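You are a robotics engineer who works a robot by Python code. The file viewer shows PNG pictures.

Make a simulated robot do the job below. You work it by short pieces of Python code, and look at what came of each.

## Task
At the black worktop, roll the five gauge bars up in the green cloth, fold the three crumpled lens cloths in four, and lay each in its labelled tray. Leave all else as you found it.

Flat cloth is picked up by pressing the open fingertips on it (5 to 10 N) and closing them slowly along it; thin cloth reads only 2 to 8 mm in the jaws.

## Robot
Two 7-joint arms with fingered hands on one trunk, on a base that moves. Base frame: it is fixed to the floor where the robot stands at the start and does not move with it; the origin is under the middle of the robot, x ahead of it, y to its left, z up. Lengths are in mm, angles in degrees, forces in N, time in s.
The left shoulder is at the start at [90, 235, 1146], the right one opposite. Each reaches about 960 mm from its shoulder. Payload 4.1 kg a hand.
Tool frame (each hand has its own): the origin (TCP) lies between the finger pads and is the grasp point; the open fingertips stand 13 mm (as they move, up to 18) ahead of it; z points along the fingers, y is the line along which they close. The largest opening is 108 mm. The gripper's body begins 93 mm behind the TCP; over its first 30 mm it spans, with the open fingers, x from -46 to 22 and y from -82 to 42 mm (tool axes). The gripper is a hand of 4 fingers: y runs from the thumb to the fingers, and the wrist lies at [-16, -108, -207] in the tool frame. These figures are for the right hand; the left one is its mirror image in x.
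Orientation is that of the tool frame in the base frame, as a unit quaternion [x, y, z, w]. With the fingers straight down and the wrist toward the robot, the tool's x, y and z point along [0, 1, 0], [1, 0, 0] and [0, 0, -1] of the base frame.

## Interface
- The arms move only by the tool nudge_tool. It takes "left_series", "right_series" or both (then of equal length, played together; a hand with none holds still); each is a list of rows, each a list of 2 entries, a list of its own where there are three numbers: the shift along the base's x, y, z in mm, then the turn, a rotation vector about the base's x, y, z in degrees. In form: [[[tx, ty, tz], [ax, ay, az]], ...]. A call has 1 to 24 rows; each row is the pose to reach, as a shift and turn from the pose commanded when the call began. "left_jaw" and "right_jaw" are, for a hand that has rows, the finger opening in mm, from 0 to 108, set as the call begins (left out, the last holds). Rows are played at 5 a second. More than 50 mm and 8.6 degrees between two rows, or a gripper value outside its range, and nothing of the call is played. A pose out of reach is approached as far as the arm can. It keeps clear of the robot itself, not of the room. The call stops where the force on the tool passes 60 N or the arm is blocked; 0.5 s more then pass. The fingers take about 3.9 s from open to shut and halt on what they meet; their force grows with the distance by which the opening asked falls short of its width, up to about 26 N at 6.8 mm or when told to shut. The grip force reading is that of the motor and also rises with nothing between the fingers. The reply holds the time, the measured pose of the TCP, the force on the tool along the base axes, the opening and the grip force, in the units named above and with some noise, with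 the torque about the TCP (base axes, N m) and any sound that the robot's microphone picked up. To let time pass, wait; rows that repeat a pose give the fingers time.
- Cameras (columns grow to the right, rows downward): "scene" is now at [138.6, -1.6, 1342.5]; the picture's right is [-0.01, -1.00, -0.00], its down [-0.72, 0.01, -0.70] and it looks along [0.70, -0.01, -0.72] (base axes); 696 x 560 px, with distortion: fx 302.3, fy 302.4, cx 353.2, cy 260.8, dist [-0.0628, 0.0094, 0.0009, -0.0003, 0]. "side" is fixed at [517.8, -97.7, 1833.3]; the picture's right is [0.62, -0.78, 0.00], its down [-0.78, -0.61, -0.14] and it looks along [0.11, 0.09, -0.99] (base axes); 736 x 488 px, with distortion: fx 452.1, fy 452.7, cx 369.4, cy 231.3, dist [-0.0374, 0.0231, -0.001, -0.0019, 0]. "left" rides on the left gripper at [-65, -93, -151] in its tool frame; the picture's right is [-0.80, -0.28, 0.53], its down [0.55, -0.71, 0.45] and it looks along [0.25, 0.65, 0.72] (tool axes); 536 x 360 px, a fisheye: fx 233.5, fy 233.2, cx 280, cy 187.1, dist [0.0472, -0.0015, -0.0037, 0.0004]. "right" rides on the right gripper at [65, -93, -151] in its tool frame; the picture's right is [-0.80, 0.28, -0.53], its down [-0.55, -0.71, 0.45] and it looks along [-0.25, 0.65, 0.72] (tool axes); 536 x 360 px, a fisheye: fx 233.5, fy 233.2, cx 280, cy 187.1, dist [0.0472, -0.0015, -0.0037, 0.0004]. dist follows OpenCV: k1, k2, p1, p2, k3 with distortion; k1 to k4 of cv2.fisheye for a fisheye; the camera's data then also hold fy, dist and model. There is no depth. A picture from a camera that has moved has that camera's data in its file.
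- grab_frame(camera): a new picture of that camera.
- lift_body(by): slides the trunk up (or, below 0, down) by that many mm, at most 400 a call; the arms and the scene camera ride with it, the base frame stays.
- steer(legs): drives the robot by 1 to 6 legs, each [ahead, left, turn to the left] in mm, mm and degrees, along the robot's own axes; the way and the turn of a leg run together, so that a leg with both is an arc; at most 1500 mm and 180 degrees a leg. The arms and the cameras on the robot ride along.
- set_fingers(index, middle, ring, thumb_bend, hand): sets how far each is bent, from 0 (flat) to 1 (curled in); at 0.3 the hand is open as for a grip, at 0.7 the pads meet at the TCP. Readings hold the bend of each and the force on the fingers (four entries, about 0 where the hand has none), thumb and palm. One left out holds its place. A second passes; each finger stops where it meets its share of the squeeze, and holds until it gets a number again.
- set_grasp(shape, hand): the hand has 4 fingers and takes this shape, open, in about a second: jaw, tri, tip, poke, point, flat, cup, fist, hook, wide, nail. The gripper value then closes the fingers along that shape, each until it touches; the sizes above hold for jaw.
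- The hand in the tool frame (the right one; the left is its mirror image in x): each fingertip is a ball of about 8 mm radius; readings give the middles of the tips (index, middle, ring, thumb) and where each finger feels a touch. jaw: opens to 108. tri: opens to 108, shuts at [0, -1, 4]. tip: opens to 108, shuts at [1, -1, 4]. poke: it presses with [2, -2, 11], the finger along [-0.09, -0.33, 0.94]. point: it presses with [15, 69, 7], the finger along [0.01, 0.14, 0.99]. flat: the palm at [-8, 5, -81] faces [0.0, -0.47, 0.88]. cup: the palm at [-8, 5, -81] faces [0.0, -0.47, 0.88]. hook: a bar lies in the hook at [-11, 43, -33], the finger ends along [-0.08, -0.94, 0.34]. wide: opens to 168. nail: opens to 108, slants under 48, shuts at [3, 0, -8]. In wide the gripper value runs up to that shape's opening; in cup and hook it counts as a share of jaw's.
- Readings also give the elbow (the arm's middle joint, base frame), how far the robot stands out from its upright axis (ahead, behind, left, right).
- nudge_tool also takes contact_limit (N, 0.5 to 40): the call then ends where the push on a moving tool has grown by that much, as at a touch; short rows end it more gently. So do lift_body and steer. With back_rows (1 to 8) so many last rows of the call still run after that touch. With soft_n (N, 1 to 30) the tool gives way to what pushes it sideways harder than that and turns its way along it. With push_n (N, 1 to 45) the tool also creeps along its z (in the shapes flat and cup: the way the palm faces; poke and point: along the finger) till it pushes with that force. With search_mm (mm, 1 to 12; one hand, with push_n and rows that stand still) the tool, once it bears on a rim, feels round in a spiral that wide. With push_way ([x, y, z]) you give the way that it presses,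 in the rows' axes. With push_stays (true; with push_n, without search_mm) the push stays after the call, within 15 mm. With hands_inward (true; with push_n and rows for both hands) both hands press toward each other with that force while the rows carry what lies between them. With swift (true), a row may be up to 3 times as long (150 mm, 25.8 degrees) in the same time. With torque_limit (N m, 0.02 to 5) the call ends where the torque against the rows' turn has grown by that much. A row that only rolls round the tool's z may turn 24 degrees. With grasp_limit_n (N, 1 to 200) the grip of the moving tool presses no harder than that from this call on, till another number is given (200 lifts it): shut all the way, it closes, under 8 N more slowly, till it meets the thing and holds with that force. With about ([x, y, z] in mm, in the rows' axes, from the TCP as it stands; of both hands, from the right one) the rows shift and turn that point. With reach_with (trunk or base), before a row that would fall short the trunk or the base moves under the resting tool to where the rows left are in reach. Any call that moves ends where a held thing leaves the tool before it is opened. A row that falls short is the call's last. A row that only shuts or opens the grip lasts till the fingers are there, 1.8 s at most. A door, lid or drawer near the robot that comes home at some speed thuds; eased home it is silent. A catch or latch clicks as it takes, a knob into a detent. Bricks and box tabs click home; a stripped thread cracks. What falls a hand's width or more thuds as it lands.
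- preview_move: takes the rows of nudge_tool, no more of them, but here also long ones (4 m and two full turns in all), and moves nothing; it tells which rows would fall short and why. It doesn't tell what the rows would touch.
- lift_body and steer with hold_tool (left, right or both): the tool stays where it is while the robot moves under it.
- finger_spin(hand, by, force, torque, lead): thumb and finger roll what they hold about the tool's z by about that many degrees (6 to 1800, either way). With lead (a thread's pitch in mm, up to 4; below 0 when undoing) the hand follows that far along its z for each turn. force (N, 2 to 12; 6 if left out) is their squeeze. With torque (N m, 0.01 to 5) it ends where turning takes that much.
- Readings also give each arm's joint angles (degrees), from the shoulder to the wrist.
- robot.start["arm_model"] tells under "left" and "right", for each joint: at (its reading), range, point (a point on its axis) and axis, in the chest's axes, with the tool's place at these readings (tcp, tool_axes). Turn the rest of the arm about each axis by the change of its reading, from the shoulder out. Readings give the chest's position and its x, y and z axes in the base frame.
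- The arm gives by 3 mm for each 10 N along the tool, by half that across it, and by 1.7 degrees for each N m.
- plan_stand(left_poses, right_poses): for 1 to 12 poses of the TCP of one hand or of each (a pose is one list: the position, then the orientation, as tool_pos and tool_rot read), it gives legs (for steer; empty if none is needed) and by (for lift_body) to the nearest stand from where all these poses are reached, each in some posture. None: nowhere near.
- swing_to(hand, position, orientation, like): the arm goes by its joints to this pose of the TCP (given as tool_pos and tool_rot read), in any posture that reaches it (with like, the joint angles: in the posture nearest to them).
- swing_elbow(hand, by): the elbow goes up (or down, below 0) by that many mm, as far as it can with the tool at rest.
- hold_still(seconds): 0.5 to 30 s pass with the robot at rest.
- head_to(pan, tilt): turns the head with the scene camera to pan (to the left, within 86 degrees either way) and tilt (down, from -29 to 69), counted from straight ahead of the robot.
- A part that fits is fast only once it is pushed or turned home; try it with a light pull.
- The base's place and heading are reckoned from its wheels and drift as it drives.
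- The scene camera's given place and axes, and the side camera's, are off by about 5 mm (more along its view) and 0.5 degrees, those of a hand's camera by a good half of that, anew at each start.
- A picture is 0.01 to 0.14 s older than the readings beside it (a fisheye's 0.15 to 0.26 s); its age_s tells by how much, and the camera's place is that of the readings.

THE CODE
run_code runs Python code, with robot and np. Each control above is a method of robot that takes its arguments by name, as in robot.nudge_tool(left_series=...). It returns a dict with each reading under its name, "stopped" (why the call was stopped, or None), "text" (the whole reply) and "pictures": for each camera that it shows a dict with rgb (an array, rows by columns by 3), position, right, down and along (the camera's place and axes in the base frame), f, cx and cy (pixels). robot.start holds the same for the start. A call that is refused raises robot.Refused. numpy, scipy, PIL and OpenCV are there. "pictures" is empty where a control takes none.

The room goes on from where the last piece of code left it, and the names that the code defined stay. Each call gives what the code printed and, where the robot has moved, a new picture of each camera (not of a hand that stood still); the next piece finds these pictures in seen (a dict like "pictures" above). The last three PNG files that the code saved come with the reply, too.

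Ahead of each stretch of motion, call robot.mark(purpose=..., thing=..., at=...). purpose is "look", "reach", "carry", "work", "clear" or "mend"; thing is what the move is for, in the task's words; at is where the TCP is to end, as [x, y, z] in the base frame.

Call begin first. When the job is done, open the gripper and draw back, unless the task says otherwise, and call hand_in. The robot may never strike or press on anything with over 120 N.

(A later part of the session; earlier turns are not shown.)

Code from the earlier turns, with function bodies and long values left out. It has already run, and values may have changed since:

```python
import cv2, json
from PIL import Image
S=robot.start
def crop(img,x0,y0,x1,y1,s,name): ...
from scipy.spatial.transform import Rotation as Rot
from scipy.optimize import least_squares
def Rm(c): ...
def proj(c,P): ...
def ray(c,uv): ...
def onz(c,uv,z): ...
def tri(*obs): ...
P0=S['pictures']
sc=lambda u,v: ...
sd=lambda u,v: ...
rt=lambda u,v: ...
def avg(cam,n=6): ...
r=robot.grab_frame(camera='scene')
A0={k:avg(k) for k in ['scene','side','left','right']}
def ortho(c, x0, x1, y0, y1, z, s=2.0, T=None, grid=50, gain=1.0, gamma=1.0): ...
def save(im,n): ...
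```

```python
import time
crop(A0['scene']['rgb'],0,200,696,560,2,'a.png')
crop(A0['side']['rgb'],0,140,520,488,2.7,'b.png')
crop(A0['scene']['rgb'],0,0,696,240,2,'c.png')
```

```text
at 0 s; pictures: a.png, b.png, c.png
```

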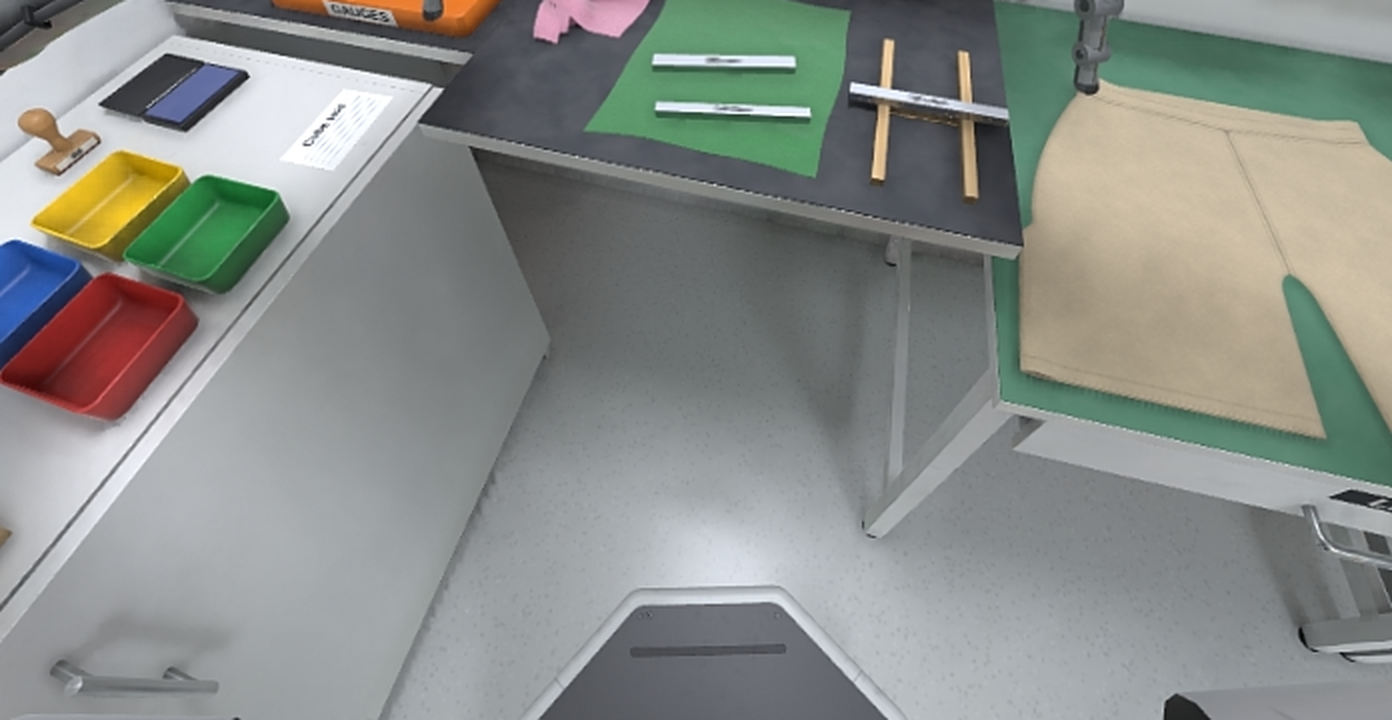

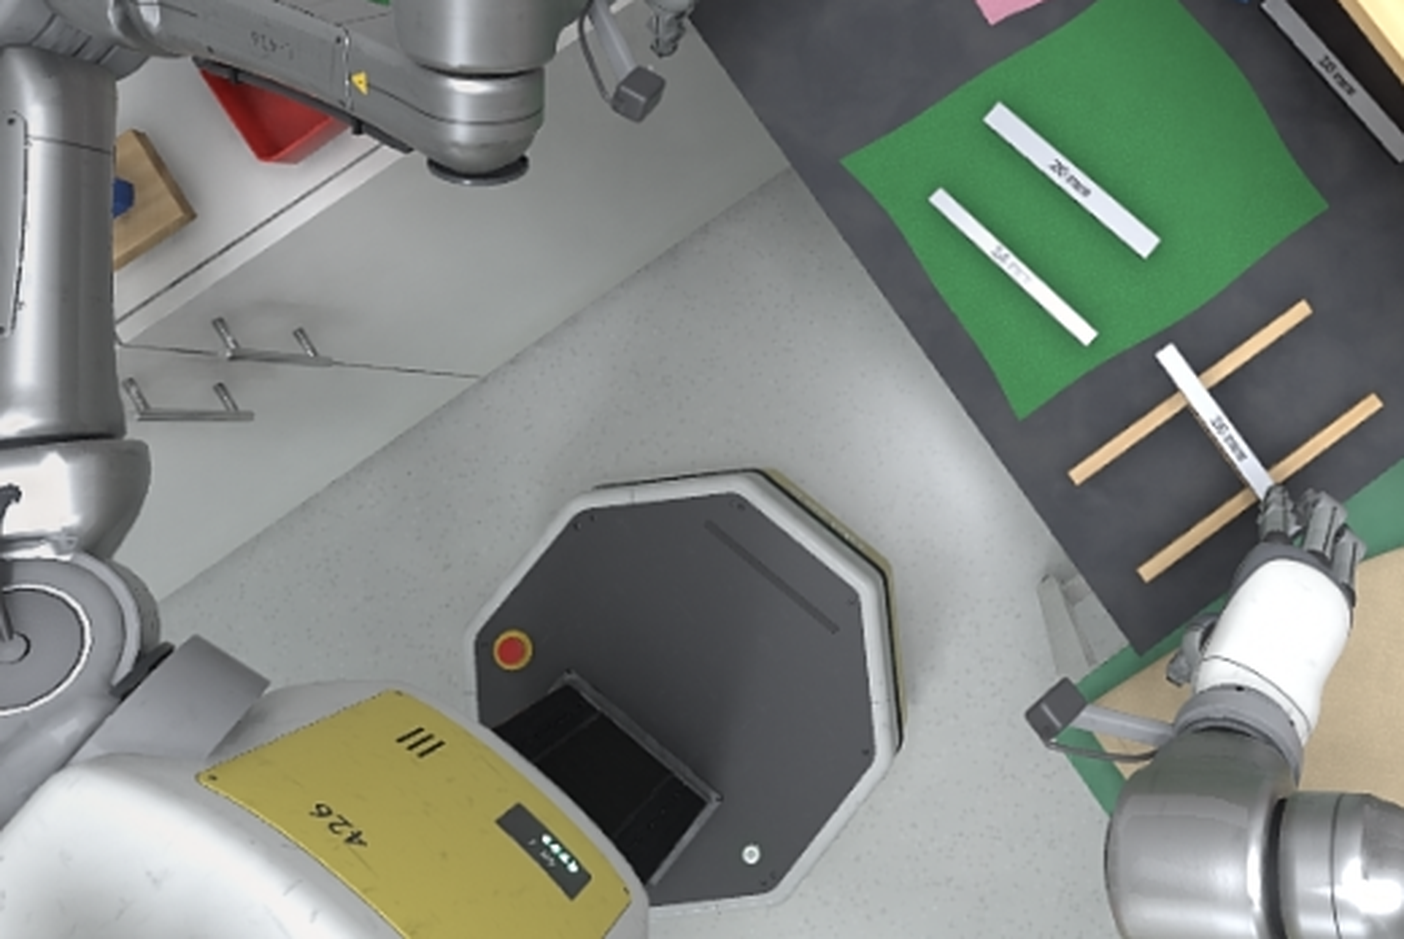

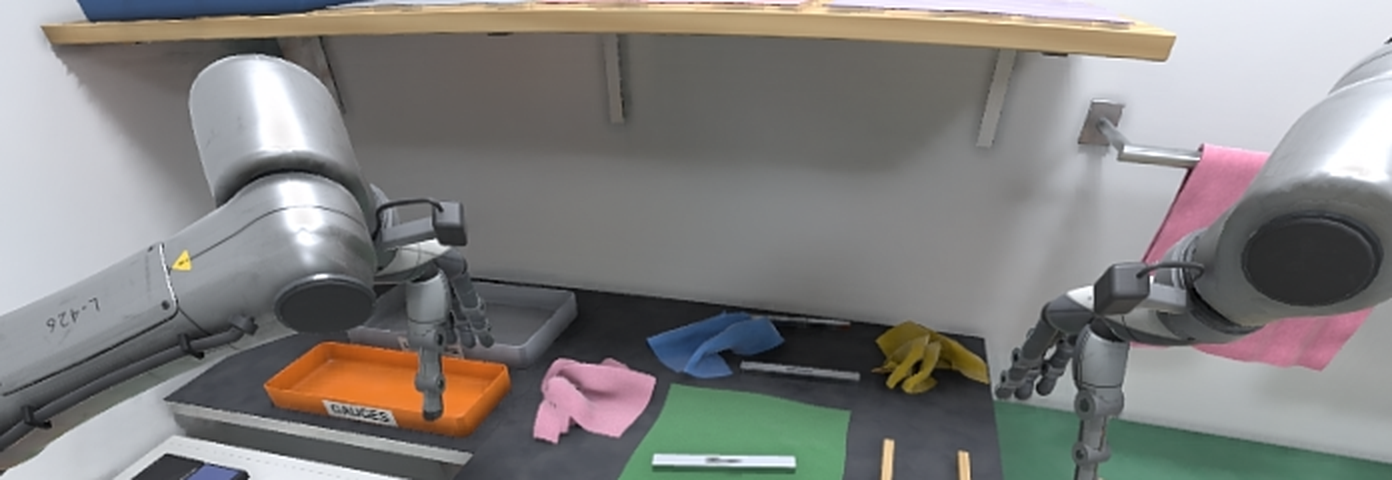

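```python
cs=lambda u,v:('scene',(60+(u+.5)/3-.5,100+(v+.5)/3-.5))
cd=lambda u,v:('side',(220+(u+.5)/3-.5,(v+.5)/3-.5))
cr=lambda u,v:('right',(20+(u+.5)/3-.5,(v+.5)/3-.5))
cl=lambda u,v:('left',(200+(u+.5)/4-.5,(v+.5)/4-.5))
OBS={'gNL':[cs(696,495),cd(274,599),cr(82,293),cl(863,1027)],
'gNR':[cs(1044,565),cd(473,888),cr(283,620)],
'gFR':[cs(1097,316),cd(817,650),cr(670,385),cl(1093,265)],
'gFL':[cs(827,276),cd(614,375),cr(467,171),cl(658,432)],
'tNR':[cs(1353,668),cd(608,1150),cr(533,983)],
'tFR':[cs(1297,207),cl(1072,10)],
'tIn':[cs(529,380),cl(362,938)],
'pk':[cs(751,355),cd(443,447),cr(294,190),cl(688,662)],
'bl':[cs(919,261),cd(725,421),cr(567,216),cl(764,326)],
'20LF':[cs(801,381),cd(448,533),cr(291,239),cl(845,662)],
'20LN':[cd(432,552),cr(268,253),cl(871,700)],
'20RF':[cs(1013,385),cd(630,688),cr(484,386),cl(1156,450)],
'20RN':[cd(614,707),cr(464,405),cl(1189,480)],
'14LF':[cs(805,453),cd(385,628),cr(196,311),cl(996,817)],
'14LN':[cd(372,643),cr(179,323),cl(1018,849)],
'14RF':[cs(1035,462),cd(560,791),cr(402,489),cl(1328,581)],
'14RN':[cd(548,805),cr(385,506)],
'18LF':[cd(757,410),cr(593,207),cl(757,286)],
'18LN':[cd(741,427),cr(582,214),cl(773,304)],
'18RF':[cd(913,586),cr(744,344),cl(1011,172)],
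'18RN':[cd(896,602),cr(733,353),cl(1029,189)],
'16LF':[cs(1096,423),cd(641,802),cr(510,493)],
'16LN':[cs(1094,437),cd(624,814),cr(488,507)],
'16RF':[cs(1331,464),cr(733,728)],
'12R':[cs(1095,184),cl(851,95),('right',(170+835/7,20+508/7))],
'railLF':[cs(1154,360),cd(793,760),cr(673,468),cl(1250,292)],
'railRF':[cs(1265,377),cd(872,863),cr(770,573)],
}
cams=['scene','side','left','right']; pri={'scene':(5,.5),'side':(5,.5),'left':(3,.3),'right':(3,.3)}
def adj(c,p):
    # p: shift in camera axes (mm), turn in camera axes (deg)
    R=Rm(c); c2=dict(c); c2['position']=np.array(c['position'])+R.T@p[:3]
    R2=(R.T@Rot.from_rotvec(np.radians(p[3:])).as_matrix()).T
    c2['right'],c2['down'],c2['along']=R2; return c2
names=list(OBS)
X0=np.array([tri(*[(P0[k],uv) for k,uv in OBS[n]])[0] for n in names])
flat=['gNL','gNR','gFR','gFL','pk','bl']; flat0=['tNR','tFR','tIn']
def res(x):
    C={k:adj(P0[k],x[6*i:6*i+6]) for i,k in enumerate(cams)}; X=x[25:].reshape(-1,3); r=[]
    for n,P in zip(names,X):
        for k,uv in OBS[n]: r+=list((proj(C[k],P)-uv)/.5)
        if n in flat: r.append((P[2]-x[24]-1.5)/.7)
        if n in flat0: r.append((P[2]-x[24])/.7)
    for i,k in enumerate(cams): r+=list(x[6*i:6*i+3]/pri[k][0])+list(x[6*i+3:6*i+6]/pri[k][1])
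    return np.array(r)
s=least_squares(res,np.r_[np.zeros(24),865,X0.ravel()],loss='soft_l1')
CORR={k:s.x[6*i:6*i+6] for i,k in enumerate(cams)}
np.set_printoptions(precision=2)
print(CORR,s.x[24],np.sqrt(np.mean(s.fun**2)))
np.set_printoptions(precision=1)
PT=dict(zip(names,s.x[25:].reshape(-1,3)))
for n in names: print(n,PT[n])
C0={k:adj(A0[k],CORR[k]) for k in cams}
```

```text
{'scene': array([-2.34, -5.24,  4.1 ,  0.3 ,  0.01,  0.28]), 'side': array([ 0.27,  0.37, -0.48, -0.04,  0.17, -0.05]), 'left': array([-1.27,  1.91, -2.84,  0.12, -0.01,  0.01]), 'right': array([ 0.79,  1.62,  2.53, -0.17, -0.12, -0.14])} 868.3348022392606 0.42518880323982866
gNL [602.8 128.4 869.6]
gNR [ 531.2 -113.8  870.2]
gFR [ 818.4 -203.4  869.9]
gFL [892.2  38.5 869.8]
tNR [ 446.8 -296.9  868.2]
tFR [1022.4 -461.7  868.3]
tIn [741.  285.7 868.4]
pk [767.8 103.4 869.8]
bl [915.  -48.9 869.9]
20LF [718.4  56.6 880.9]
20LN [700.   58.2 878.9]
20RF [ 709.8 -113.5  881.3]
20RN [ 691.2 -112.7  879.8]
14LF [634.8  50.5 880. ]
14LN [621.2  51.3 879.8]
14RF [ 621.3 -119.7  880.5]
14RN [ 608.2 -118.8  879.4]
18LF [931.7 -61.8 881.4]
18LN [915.8 -60.  878.8]
18RF [ 896.4 -229.5  881.2]
18RN [ 880.6 -226.6  878.5]
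16LF [ 649.  -168.1  893.1]
16LN [ 634.9 -163.8  892. ]
16RF [ 603.3 -332.4  891.4]
12R [1046.6 -244.2  881.4]
railLF [ 741.7 -235.7  880.6]
railRF [ 717.3 -322.8  879.9]
at 0 s; pictures: none, as the robot has not moved
```

```python
TH=np.radians(-16.0); RT=Rot.from_euler('z',TH); ZT=869.0
def B(p): return RT.apply(np.asarray(p,float).reshape(-1,3)).reshape(np.shape(p))   # table -> base
def U(p): return RT.inv().apply(np.asarray(p,float).reshape(-1,3)).reshape(np.shape(p))
for n in names: print(n,U(PT[n]))
s2=lambda u,v:(u/2,200+v/2); d27=lambda u,v:(u/2.7,140+v/2.7); s2t=lambda u,v:(u/2,v/2)
print('cab floor',U(onz(C0['scene'],s2(548,355),0)),U(onz(C0['scene'],s2(383,715),0)),U(onz(C0['side'],d27(785,172),0)),U(onz(C0['side'],d27(160,600),0)))
print('green leg',U(onz(C0['scene'],s2(866,533),0)),U(onz(C0['side'],d27(1042,580),0)))
print('green table corner',[U(onz(C0['scene'],s2(1000,402),z)) for z in (700,750,800)])
print('handle',tri((C0['scene'],s2(217,687)),(C0['side'],d27(328,360))), U(tri((C0['scene'],s2(217,687)),(C0['side'],d27(328,360)))[0]))
for a,b in [((632,590),(750,475)),((783,588),(885,582))]:
    print('base',tri((C0['scene'],s2(*a)),(C0['side'],d27(*b))))
for p in [(465,635),(590,492),(755,472),(888,575),(895,755),(775,905)]: print(onz(C0['side'],d27(*p),290))
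print('shelf corner',U(tri((C0['scene'],s2t(1176,34)),(C0['side'],(640,313)))[0]))
def onu(c,uv,u):
    o,v=ray(c,uv); o=U(o); v=U(v); return o+v*(u-o[0])/v[0]
for p in [(1176,34),(1167,59),(43,25),(55,46),(620,33)]: print('shelf',onu(C0['scene'],s2t(*p),772))
for p in [(617,123),(985,148),(612,35),(1005,55),(345,112)]: print('bracket',onu(C0['scene'],s2t(*p),1112))
for p in [(500,278),(800,308),(985,337)]: print('wall',U(onz(C0['scene'],s2t(*p),ZT)))
save(ortho(C0['scene'],480,1150,-200,1000,ZT,1.2,T=B,gamma=.7),'a.png')
save(ortho(C0['side'],480,1150,-200,1000,ZT,1.2,T=B,gamma=.7),'b.png')
```

```text
gNL [544.1 289.6 869.6]
gNR [542.   37.  870.2]
gFR [842.8  30.  869.9]
gFL [847.  283.  869.8]
tNR [ 511.3 -162.3  868.2]
tFR [1110.1 -162.   868.3]
tIn [633.6 478.9 868.4]
pk [709.6 311.  869.8]
bl [893.1 205.2 869.9]
20LF [675.  252.4 880.9]
20LN [656.8 248.9 878.9]
20RF [713.6  86.6 881.3]
20RN [695.4  82.2 879.8]
14LF [596.3 223.5 880. ]
14LN [583.1 220.5 879.8]
14RF [630.2  56.2 880.5]
14RN [617.4  53.4 879.4]
18LF [912.7 197.4 881.4]
18LN [896.8 194.8 878.8]
18RF [924.9  26.5 881.2]
18RN [908.9  24.9 878.5]
16LF [670.2  17.3 893.1]
16LN [655.5  17.6 892. ]
16RF [ 671.6 -153.2  891.4]
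12R [1073.3   53.7  881.4]
railLF [777.9 -22.2 880.6]
railRF [ 778.5 -112.5  879.9]
cab floor [602.5 544.    0. ] [-41.9 547.9   0. ] [483.9 540.4   0. ] [-624.8  545.3    0. ]
green leg [ 434.3 -189.9    0. ] [ 448.  -181.4    0. ]
green table corner [array([ 433.2, -195.5,  700. ]), array([ 410.4, -177.1,  750. ]), array([ 387.5, -158.8,  800. ])]
handle (array([142.1, 471.2, 588.4]), array([0.6, 0.6])) [  6.7 492.2 588.4]
base (array([263.3, 112.6, 204. ]), array([3.9, 3.9]))
base (array([ 264. , -117.2,  184.3]), array([0.1, 0.1]))
[-91.5 247.3 290. ]
[135.9 240.2 290. ]
[283.1  95.2 290. ]
[ 289.  -113.6  290. ]
[ 128.5 -255.   290. ]
[ -95.1 -251.7  290. ]
shelf corner [ 774.  -157.1 1299.3]
shelf [ 772.  -157.3 1299.6]
shelf [ 772.  -158.  1283.7]
shelf [ 772.  1012.1 1299.2]
shelf [ 772.  1012.9 1279.2]
shelf [ 772.   290.4 1281.6]
bracket [1112.   440.6 1136.8]
bracket [1112.   -85.8 1137.8]
bracket [1112.   436.6 1246. ]
bracket [1112.   -80.6 1242.7]
bracket [1112.   931.5 1141.3]
wall [1115.1  707.3  869. ]
wall [1128.   141.2  869. ]
wall [1110.5 -163.7  869. ]
at 0 s; pictures: a.png, b.png
```

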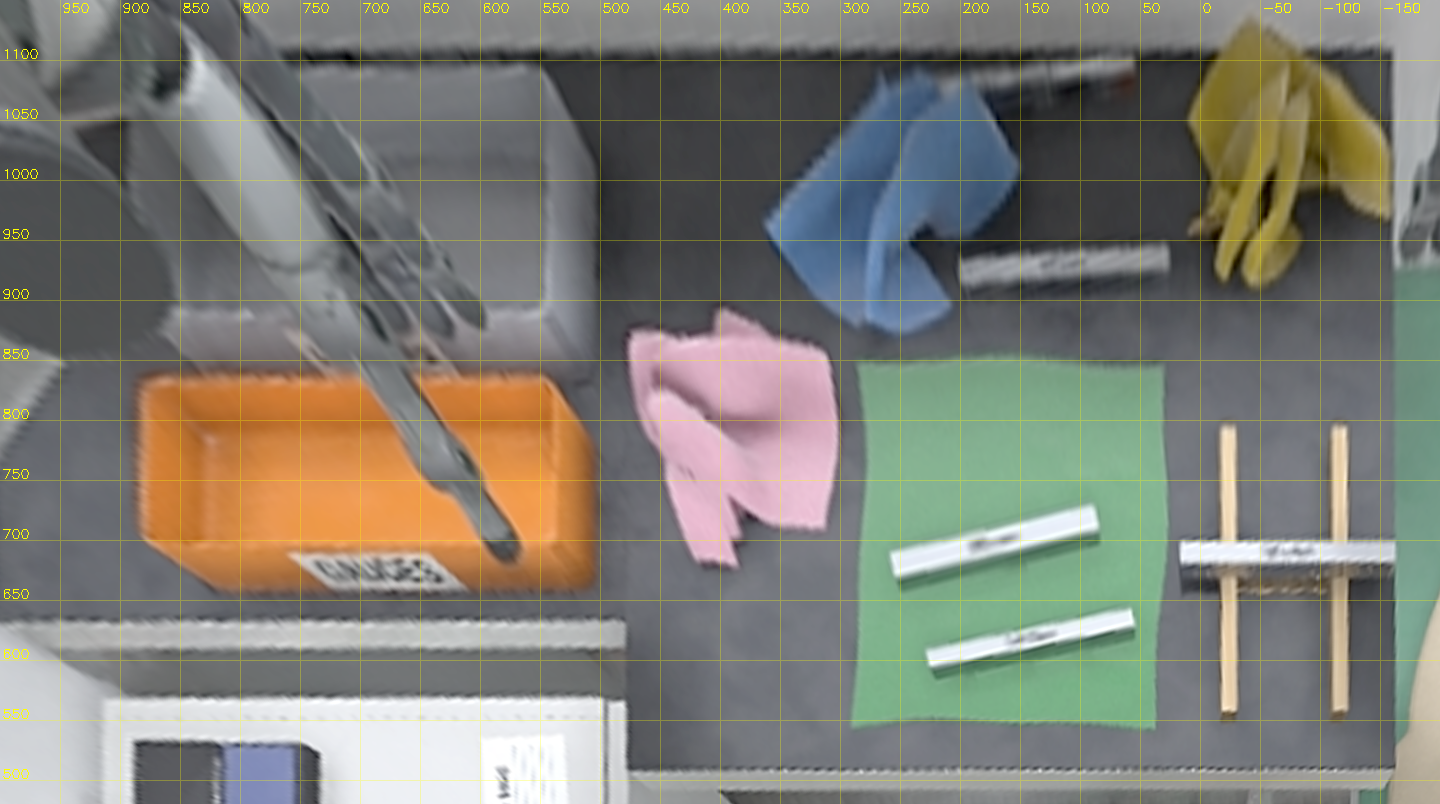

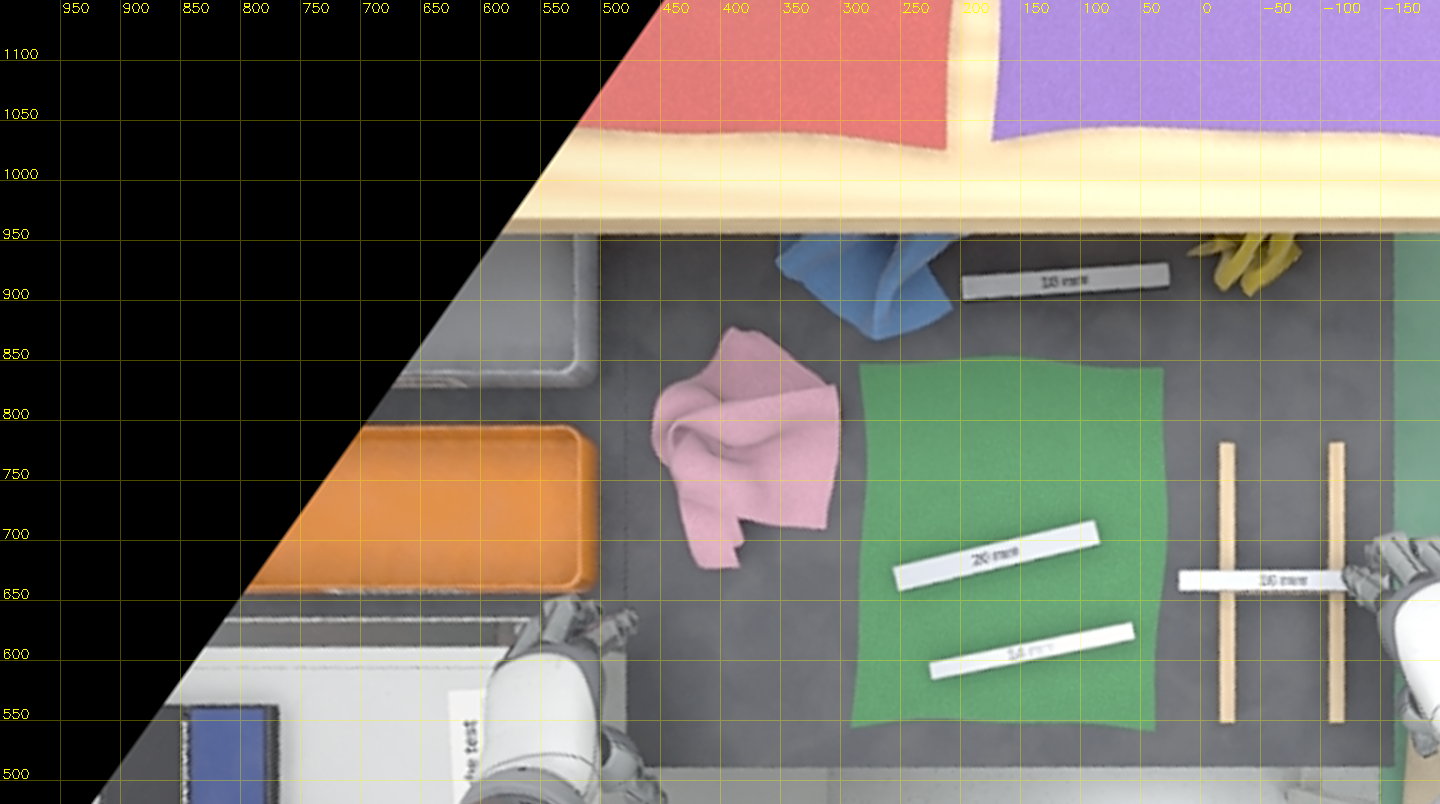

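```python
AM=S['arm_model']
def fk(h,q,pts=False):
    m=AM[h]; R=np.eye(3); t=np.zeros(3); P=[]; Ax=[]
    for i in range(7):
        p=R@np.array(m['point'][i])+t; a=R@np.array(m['axis'][i]); a/=np.linalg.norm(a)
        P.append(p);Ax.append(a)
        Ri=Rot.from_rotvec(a*np.radians(q[i]-m['at'][i])).as_matrix()
        R=Ri@R; t=Ri@(t-p)+p
    T=R@np.array(m['tcp'])+t; Rt=R@np.array(m['tool_axes']).T
    return (T,Rt,np.array(P),np.array(Ax)) if pts else (T,Rt)
R0=np.array([[0,1,0],[1,0,0],[0,0,-1.]]).T
def ori(yaw=0,pitch=0,roll=0):
    # in table axes: yaw to the left; pitch>0 = top of hand goes forward; roll about the hand's forward axis
    return Rot.from_euler('ZYX',[yaw,pitch,roll],degrees=True).as_matrix()@R0
def ik(h,p,R,q0=None):
    m=AM[h]; lo,hi=np.array(m['range']).T; q0=np.array(m['at'] if q0 is None else q0,float)
    def f(q):
        T,Rt=fk(h,q); return np.r_[T-p,200*Rot.from_matrix(Rt@R.T).as_rotvec(),0.01*(q-q0)]
    s=least_squares(f,np.clip(q0,lo+3.1,hi-3.1),bounds=(lo+3,hi-3),max_nfev=60)
    return s.x,np.linalg.norm(s.fun[:6])
def test(u0,v0,dz,L):
    ch=np.array([u0+4,v0,1133+dz])
    for h,p,o in L:
        q,e=ik(h,np.array(p)-ch,ori(*o)); P=fk(h,q,True)[2]+ch
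        print(h,p,o,'err %.0f'%e,q.round(),'elb',P[3].round(),'wr',P[5].round())
L=[('right',(1068,140,882),(0,0,0)),('right',(550,60,882),(0,0,0)),('left',(550,270,882),(0,0,0)),('right',(600,110,890),(0,50,0)),('right',(800,110,890),(0,50,0)),('left',(600,210,890),(0,50,0)),('left',(800,210,890),(0,50,0)),('right',(600,110,890),(0,-25,0)),('left',(725,670,895),(0,0,0)),('left',(930,700,885),(0,0,0)),('right',(1000,-80,885),(0,0,0)),('right',(660,-68,895),(0,0,0))]
for st in [(200,160,0),(220,160,100),(230,160,200)]:
    print(st); test(*st,L)
```

```text
(200, 160, 0)
right (1068, 140, 882) (0, 0, 0) err 0 [  79.   13.  -38.   28. -142.   62. -153.] elb [ 670.  -42. 1094.] wr [ 960.  124. 1089.]
right (550, 60, 882) (0, 0, 0) err 30 [ 135.   17. -124.  141. -120.   54.  -24.] elb [ 569.   31. 1408.] wr [ 470.   79. 1094.]
left (550, 270, 882) (0, 0, 0) err 114 [  72.   37.  -78.  141.   65. -112.  115.] elb [ 646.  523. 1078.] wr [ 579.  186. 1089.]
right (600, 110, 890) (0, 50, 0) err 0 [  58.   34.  -48.  104.  -97.  112. -105.] elb [ 617. -212.  999.] wr [ 689.   94. 1106.]
right (800, 110, 890) (0, 50, 0) err 0 [  69.   24.  -43.   59. -111.  112. -140.] elb [ 655. -134. 1044.] wr [ 889.   94. 1106.]
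left (600, 210, 890) (0, 50, 0) err 0 [  65.   41.  -59.  128.   95. -101.   98.] elb [ 624.  560. 1054.] wr [ 689.  226. 1106.]
left (800, 210, 890) (0, 50, 0) err 0 [  71.   28.  -54.   83.   86. -108.   66.] elb [ 655.  474. 1058.] wr [ 889.  226. 1106.]
right (600, 110, 890) (0, -25, 0) err 1 [ 149.  -20. -125.  141. -126.   73.   21.] elb [ 443.  245. 1328.] wr [ 414.   95. 1031.]
left (725, 670, 895) (0, 0, 0) err 0 [ 40. 107. -66. 125.  54. -32.  57.] elb [ 312.  768. 1237.] wr [ 617.  686. 1102.]
left (930, 700, 885) (0, 0, 0) err 0 [ 47.  71. -44.  82.  69. -55.  22.] elb [ 478.  725. 1083.] wr [ 822.  716. 1092.]
right (1000, -80, 885) (0, 0, 0) err 0 [  61.   43.  -38.   66. -131.   69. -154.] elb [ 608. -265. 1047.] wr [ 892.  -96. 1092.]
right (660, -68, 895) (0, 0, 0) err 0 [  38.   67.  -29.  138. -129.   93. -115.] elb [ 467. -401. 1043.] wr [ 552.  -84. 1102.]
(220, 160, 100)
right (1068, 140, 882) (0, 0, 0) err 0 [  71.   12.  -41.   30. -146.   56. -149.] elb [ 677.  -49. 1137.] wr [ 960.  124. 1089.]
right (550, 60, 882) (0, 0, 0) err 13 [ 125.  -13. -133.  141. -138.   67.   14.] elb [ 581.  182. 1365.] wr [ 446.   60. 1084.]
left (550, 270, 882) (0, 0, 0) err 14 [-27. -20. -44. 141. -43. -90.   3.] elb [170. 241. 903.] wr [ 449.  268. 1085.]
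right (600, 110, 890) (0, 50, 0) err 0 [  48.   32.  -51.  104. -109.  108. -110.] elb [ 598. -217. 1034.] wr [ 689.   94. 1106.]
right (800, 110, 890) (0, 50, 0) err 0 [  60.   23.  -45.   60. -115.  105. -140.] elb [ 653. -140. 1088.] wr [ 889.   94. 1106.]
left (600, 210, 890) (0, 50, 0) err 0 [ 53.  37. -65. 127.  79. -99.  95.] elb [ 612.  560. 1075.] wr [ 689.  226. 1106.]
left (800, 210, 890) (0, 50, 0) err 0 [  63.   27.  -60.   84.   80. -100.   65.] elb [ 658.  481. 1109.] wr [ 889.  226. 1106.]
right (600, 110, 890) (0, -25, 0) err 0 [ 102.   -4. -124.  135. -139.  112.   -6.] elb [ 653.  103. 1265.] wr [ 414.   94. 1032.]
left (725, 670, 895) (0, 0, 0) err 0 [ 17.  99. -56. 120.  31. -27.  70.] elb [ 337.  779. 1274.] wr [ 617.  686. 1102.]
left (930, 700, 885) (0, 0, 0) err 0 [ 40.  69. -49.  81.  63. -44.  25.] elb [ 483.  725. 1147.] wr [ 822.  716. 1092.]
right (1000, -80, 885) (0, 0, 0) err 0 [  53.   42.  -40.   67. -135.   62. -151.] elb [ 606. -269. 1098.] wr [ 892.  -96. 1092.]
right (660, -68, 895) (0, 0, 0) err 0 [  26.   63.  -36.  138. -145.   85. -115.] elb [ 445. -401. 1086.] wr [ 552.  -84. 1102.]
(230, 160, 200)
right (1068, 140, 882) (0, 0, 0) err 1 [  70.    2.  -22.    7. -161.   38. -158.] elb [ 675.    5. 1224.] wr [ 959.  124. 1089.]
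right (550, 60, 882) (0, 0, 0) err 0 [  69.   28. -112.  137. -161.  101.  -47.] elb [ 672. -162. 1221.] wr [ 442.   44. 1089.]
left (550, 270, 882) (0, 0, 0) err 0 [  21.   41.  -92.  138.  -18. -100.   94.] elb [ 435.  620. 1047.] wr [ 442.  286. 1089.]
right (600, 110, 890) (0, 50, 0) err 0 [  39.   30.  -55.   98. -119.  101. -117.] elb [ 569. -216. 1087.] wr [ 689.   94. 1106.]
right (800, 110, 890) (0, 50, 0) err 0 [  54.   19.  -47.   53. -121.   96. -145.] elb [ 642. -126. 1143.] wr [ 889.   94. 1106.]
left (600, 210, 890) (0, 50, 0) err 0 [ 44.  34. -70. 119.  65. -95.  88.] elb [ 584.  553. 1113.] wr [ 689.  226. 1106.]
left (800, 210, 890) (0, 50, 0) err 0 [ 56.  23. -63.  77.  72. -93.  60.] elb [ 646.  464. 1155.] wr [ 889.  226. 1106.]
right (600, 110, 890) (0, -25, 0) err 0 [  88.  -10. -135.  122. -147.  112.   -7.] elb [ 652.  103. 1267.] wr [ 414.   94. 1032.]
left (725, 670, 895) (0, 0, 0) err 0 [ -1.  80. -37. 111.  28. -33.  57.] elb [ 320.  773. 1245.] wr [ 617.  686. 1102.]
left (930, 700, 885) (0, 0, 0) err 0 [ 36.  62. -54.  73.  59. -34.  26.] elb [ 497.  707. 1201.] wr [ 822.  716. 1092.]
right (1000, -80, 885) (0, 0, 0) err 0 [  48.   37.  -42.   61. -139.   52. -152.] elb [ 603. -252. 1154.] wr [ 892.  -96. 1092.]
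right (660, -68, 895) (0, 0, 0) err 0 [  17.   59.  -42.  131. -160.   76. -116.] elb [ 415. -389. 1137.] wr [ 552.  -84. 1102.]
at 0 s; pictures: none, as the robot has not moved
```

```python
from scipy.spatial.transform import Slerp
FR={'R':Rot.from_euler('z',-16,degrees=True),'t':np.zeros(3)}   # table -> reckoned base
def B(p): p=np.asarray(p,float); return (FR['R'].apply(p.reshape(-1,3))+FR['t']).reshape(p.shape)
def U(p): p=np.asarray(p,float); return FR['R'].inv().apply(p.reshape(-1,3)-FR['t']).reshape(p.shape)
def toT(c):
    c=dict(c); c['position']=U(c['position'])
    for k in ('right','down','along'): c[k]=FR['R'].inv().apply(np.array(c[k],float))
    return c
SIDE=toT(C0['side'])
T0={k:toT(C0[k]) for k in cams}
LAST={k:v for k,v in S.items()}
def upd(r):
    for k,v in r.items():
        if k!='pictures': LAST[k]=v
    return r
def pose(h): return U(LAST[h+'_tool_pos']), FR['R'].inv().as_matrix()@Rot.from_quat(LAST[h+'_tool_rot']).as_matrix()
def ypr(R): return Rot.from_matrix(R@R0.T).as_euler('ZYX',degrees=True)
CMD={h:pose(h) for h in ('left','right')}
def tips(h):
    p,R=pose(h); return np.array(LAST[h+'_fingertips'])@R.T+p
def show(hs=('left','right')):
    for h in hs:
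        p,R=pose(h)
        print(h,'p',p,'ypr',ypr(R),'F',FR['R'].inv().apply(LAST[h+'_contact_force']),'w',LAST[h+'_grip_width'],'g',LAST[h+'_gripper_force'],'ff',LAST[h+'_finger forces'],'q',np.round(LAST[h+'_joint angles']).astype(int),'elb',U(LAST[h+'_elbow']).round())
def dense(h,wps,rad=30):
    p,R=CMD[h]; Ps=[np.array(p)]; Rs=[R]
    for w in wps:
        Ps.append(np.array(w[0],float)); o=w[1] if len(w)>1 else None
        Rs.append(Rs[-1] if o is None else (np.array(o) if np.ndim(o)==2 else ori(*o)))
    P=[Ps[0]];Q=[Rot.from_matrix(Rs[0]).as_quat()]
    for i in range(len(Ps)-1):
        ang=np.degrees(Rot.from_matrix(Rs[i+1]@Rs[i].T).magnitude()); L=max(np.linalg.norm(Ps[i+1]-Ps[i]),ang*5.8)
        n=max(1,int(np.ceil(L))); t=np.arange(1,n+1)/n
        P+=list(Ps[i]+np.outer(t,Ps[i+1]-Ps[i])); Q+=list(Slerp([0,1],Rot.from_matrix([Rs[i],Rs[i+1]]))(t).as_quat())
    P=np.array(P);Q=np.array(Q)
    for i in range(1,len(Q)):
        if Q[i]@Q[i-1]<0: Q[i]=-Q[i]
    if rad and len(wps)>1:
        X=np.c_[P,Q]; Y=X.copy(); N=len(X)
        for i in range(N):
            k=min(rad,i,N-1-i); Y[i]=X[i-k:i+k+1].mean(0)
        P=Y[:,:3];Q=Y[:,3:]/np.linalg.norm(Y[:,3:],axis=1)[:,None]
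    return P,Q
def sample(PQ,n,ease=True):
    P,Q=PQ; t=np.arange(1,n+1)/n
    if ease and n>2:
        a=min(.5,2.0/n); vm=1/(1-a)
        t=np.where(t<a,vm*t*t/(2*a),np.where(t>1-a,1-vm*(1-t)**2/(2*a),vm*(t-a/2)))
    s=t*(len(P)-1); i=np.minimum(s.astype(int),max(len(P)-2,0)); f=(s-i)[:,None]; j=np.minimum(i+1,len(P)-1)
    return [(p,Rot.from_quat(q).as_matrix()) for p,q in zip(P[i]*(1-f)+P[j]*f,Q[i]*(1-f)+Q[j]*f)]
def rows_of(h,poses,ref=None):
    p0,Rr=ref or CMD[h]
    return [[FR['R'].apply(p-p0).round(2).tolist(),FR['R'].apply(Rot.from_matrix(R@Rr.T).as_rotvec(degrees=True)).round(2).tolist()] for p,R in poses]
def plan(left=None,right=None,step=40,n=None,rad=30,ease=True,hold=0):
    D={h:dense(h,w,rad) for h,w in (('left',left),('right',right)) if w is not None}
    if n is None:
        L=max(len(d[0])-1 for d in D.values()); n=max(1,int(np.ceil(L/step)))
        if ease and n>1: n+=2
    out={h:sample(d,n,ease) for h,d in D.items()}
    return {h:v+[v[-1]]*hold for h,v in out.items()}
def prev(pl):
    n=len(next(iter(pl.values()))); idx=np.unique(np.linspace(0,n-1,min(n,24)).round().astype(int))
    r=robot.preview_move(**{h+'_series':rows_of(h,[v[i] for i in idx]) for h,v in pl.items()}); print('preview:',r['text'][:900]); return r
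def play(pl,lj=None,rj=None,quiet=False,**kw):
    n=len(next(iter(pl.values()))); k=int(np.ceil(n/24)); cuts=np.linspace(0,n,k+1).round().astype(int)
    for a,b in zip(cuts[:-1],cuts[1:]):
        args={h+'_series':rows_of(h,v[a:b]) for h,v in pl.items()}
        if lj is not None and a==0: args['left_jaw']=lj
        if rj is not None and a==0: args['right_jaw']=rj
        r=upd(robot.nudge_tool(**args,**kw))
        for h,v in pl.items():
            CMD[h]=v[b-1]
            if r['stopped'] or 'push_n' in kw or 'soft_n' in kw: CMD[h]=pose(h)
        if r['stopped']: print('STOPPED:',r['stopped']); break
    extra=[l for l in r['text'].split('\n') if not l.startswith(('left_','right_','t:','trunk','robot x','stands','chest','head pan'))]
    if extra and not quiet: print('|'.join(extra)[:700])
    if not quiet: show(list(pl))
    return r
def move(left=None,right=None,lj=None,rj=None,step=40,n=None,rad=30,ease=True,hold=0,quiet=False,**kw):
    return play(plan(left,right,step,n,rad,ease,hold),lj,rj,quiet,**kw)
def mark(purpose,thing,at): robot.mark(purpose=purpose,thing=thing,at=B(at).round().tolist())
def sync():
    for h in CMD: CMD[h]=pose(h)
pl=plan(left=[(U([520,150,990]),(16,0,0))],right=[(U([540,-235,985]),(16,0,0))])
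prev(pl)
robot.mark(purpose='reach',thing='gauge bars',at=B([715,320,990]).round().tolist())
play(pl,lj=50,rj=50)
r=upd(robot.steer(legs=[[217,141,-15.7]])); print(r['text']); sync(); show()
```

```text
preview: every row is in reach
left fingertips at the last pose, as now bent (base frame): [[580.0, 141.0, 987.0], [580.0, 160.0, 987.0], [581.0, 178.0, 991.0], [458.0, 157.0, 989.0]]
right fingertips at the last pose, as now bent (base frame): [[600.0, -226.0, 982.0], [601.0, -245.0, 982.0], [601.0, -263.0, 986.0], [478.0, -242.0, 984.0]]
left joints allow a turn about the tool's z of: [260.0, 0.0]|right joints allow a turn about the tool's z of: [310.0, -40.0]
left p [460.5 287.5 990. ] ypr [15.8  0.2 -0. ] F [0.4 3.6 0.5] w 48.3 g 0.0 ff [0.1, 0.1, 0.1, 0.0, 0.1, 0.0] q [  54   47  -40  144   49 -115   82] elb [ 237.  543. 1020.]
right p [583.  -76.8 986. ] ypr [16.1  0.1  0.1] F [0.9 1.  0.9] w 49.1 g 0.0 ff [0.0, 0.1, 0.0, 0.0, 0.0, 0.0] q [  53   67  -28  124 -118   94 -124] elb [ 449. -439. 1096.]
t: 4.7
left_tool_pos: [780.6, 111.5, 989.4]
left_tool_rot: [0.798, 0.603, -0.001, -0.001]
left_contact_force: [-1.6, 2.7, 1.1]
left_torque: [-0.33, -0.2, -0.09]
left_grip_width: 48.3
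left_gripper_force: 0.0
left_shape: jaw
left_bend: [0.52, 0.51, 0.51, 0.53]
left_finger forces: [0.0, 0.2, 0.0, 0.0, 0.0, 0.0]
left_fingertips: [[-7.6, 32.6, 3.8], [9.7, 33.7, 4.0], [27.1, 33.1, -0.3], [2.3, -32.5, 3.1]]
left_joint angles: [53.9, 47.2, -39.6, 144.3, 49.3, -115.4, 81.5]
left_elbow: [724.0, 446.0, 1020.0]
right_tool_pos: [692.8, -263.2, 985.6]
right_tool_rot: [0.797, 0.604, 0.0, -0.001]
right_contact_force: [0.5, 1.0, 0.0]
right_torque: [-0.35, 0.01, -0.1]
right_grip_width: 49.1
right_gripper_force: 0.0
right_shape: jaw
right_bend: [0.52, 0.52, 0.51, 0.52]
right_finger forces: [0.0, 0.1, 0.0, 0.0, 0.0, 0.1]
right_fingertips: [[9.4, 32.9, 3.9], [-9.6, 33.6, 3.3], [-27.0, 33.4, -1.0], [-3.0, -32.6, 3.4]]
right_joint angles: [52.6, 66.8, -28.1, 123.5, -118.1, 94.0, -123.9]
right_elbow: [387.0, -500.0, 1096.0]
trunk travel left (down, up): [-640.0, 300.0]
robot x, y, heading: [237.8, 108.1, -15.7]
stands out: [610.0, 290.0, 540.0, 630.0]
chest position: [241.5, 107.9, 1133.3]
chest axes: [[0.9623, -0.2718, -0.0044], [0.2718, 0.9624, 0.0002], [0.0042, -0.0014, 1.0]]
head pan, tilt: [-0.8, 45.5]
left p [719.6 322.3 989.4] ypr [ 0.2  0.2 -0. ] F [-2.3  2.2  1.1] w 48.3 g 0.0 ff [0.0, 0.2, 0.0, 0.0, 0.0, 0.0] q [  54   47  -40  144   49 -115   82] elb [ 573.  628. 1020.]
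right p [738.5 -62.  985.6] ypr [0.3 0.1 0.1] F [0.2 1.1 0. ] w 49.1 g 0.0 ff [0.0, 0.1, 0.0, 0.0, 0.0, 0.1] q [  53   67  -28  124 -118   94 -124] elb [ 510. -374. 1096.]
at 5 s; pictures: scene, right, left, side
```

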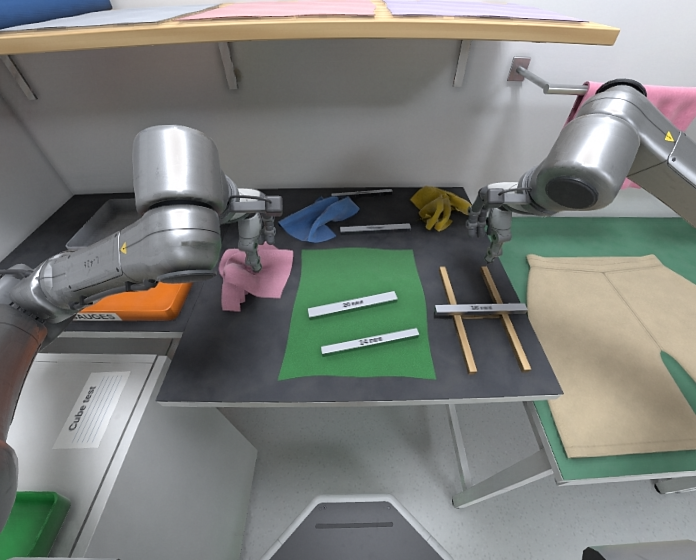

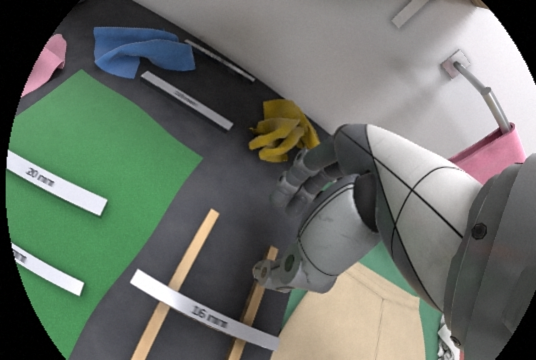

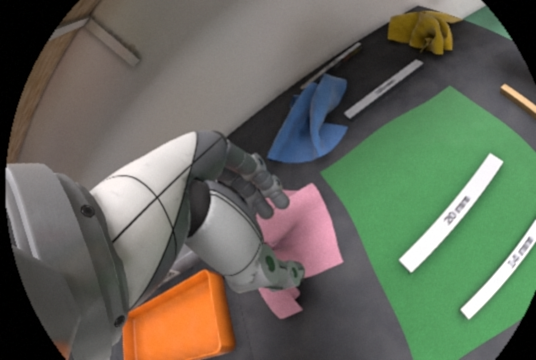

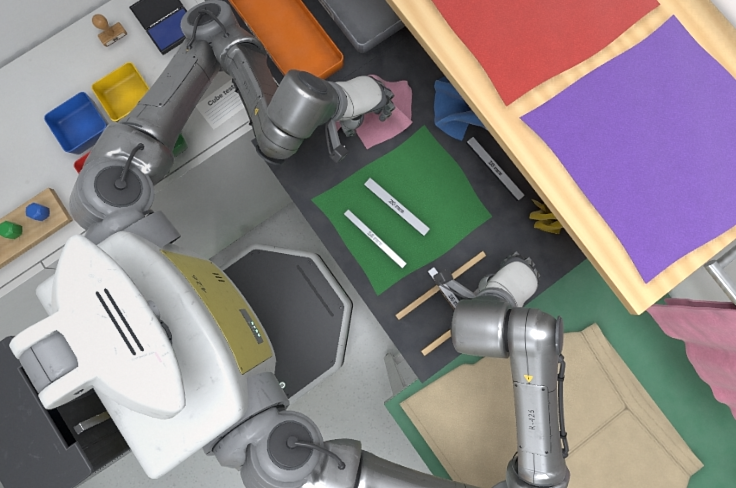

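```python
A1={k:avg(k) for k in ['scene','side','left','right']}
crop(A1['scene']['rgb'],150,170,580,420,3.4,'a.png')
def gam(im,g=.7): return (255*(im/255.)**g).astype(np.uint8)
crop(gam(A1['right']['rgb']),0,0,340,360,3.5,'b.png')
crop(gam(A1['left']['rgb']),220,0,536,360,3.5,'c.png')
```

```text
at 5 s; pictures: a.png, b.png, c.png
```

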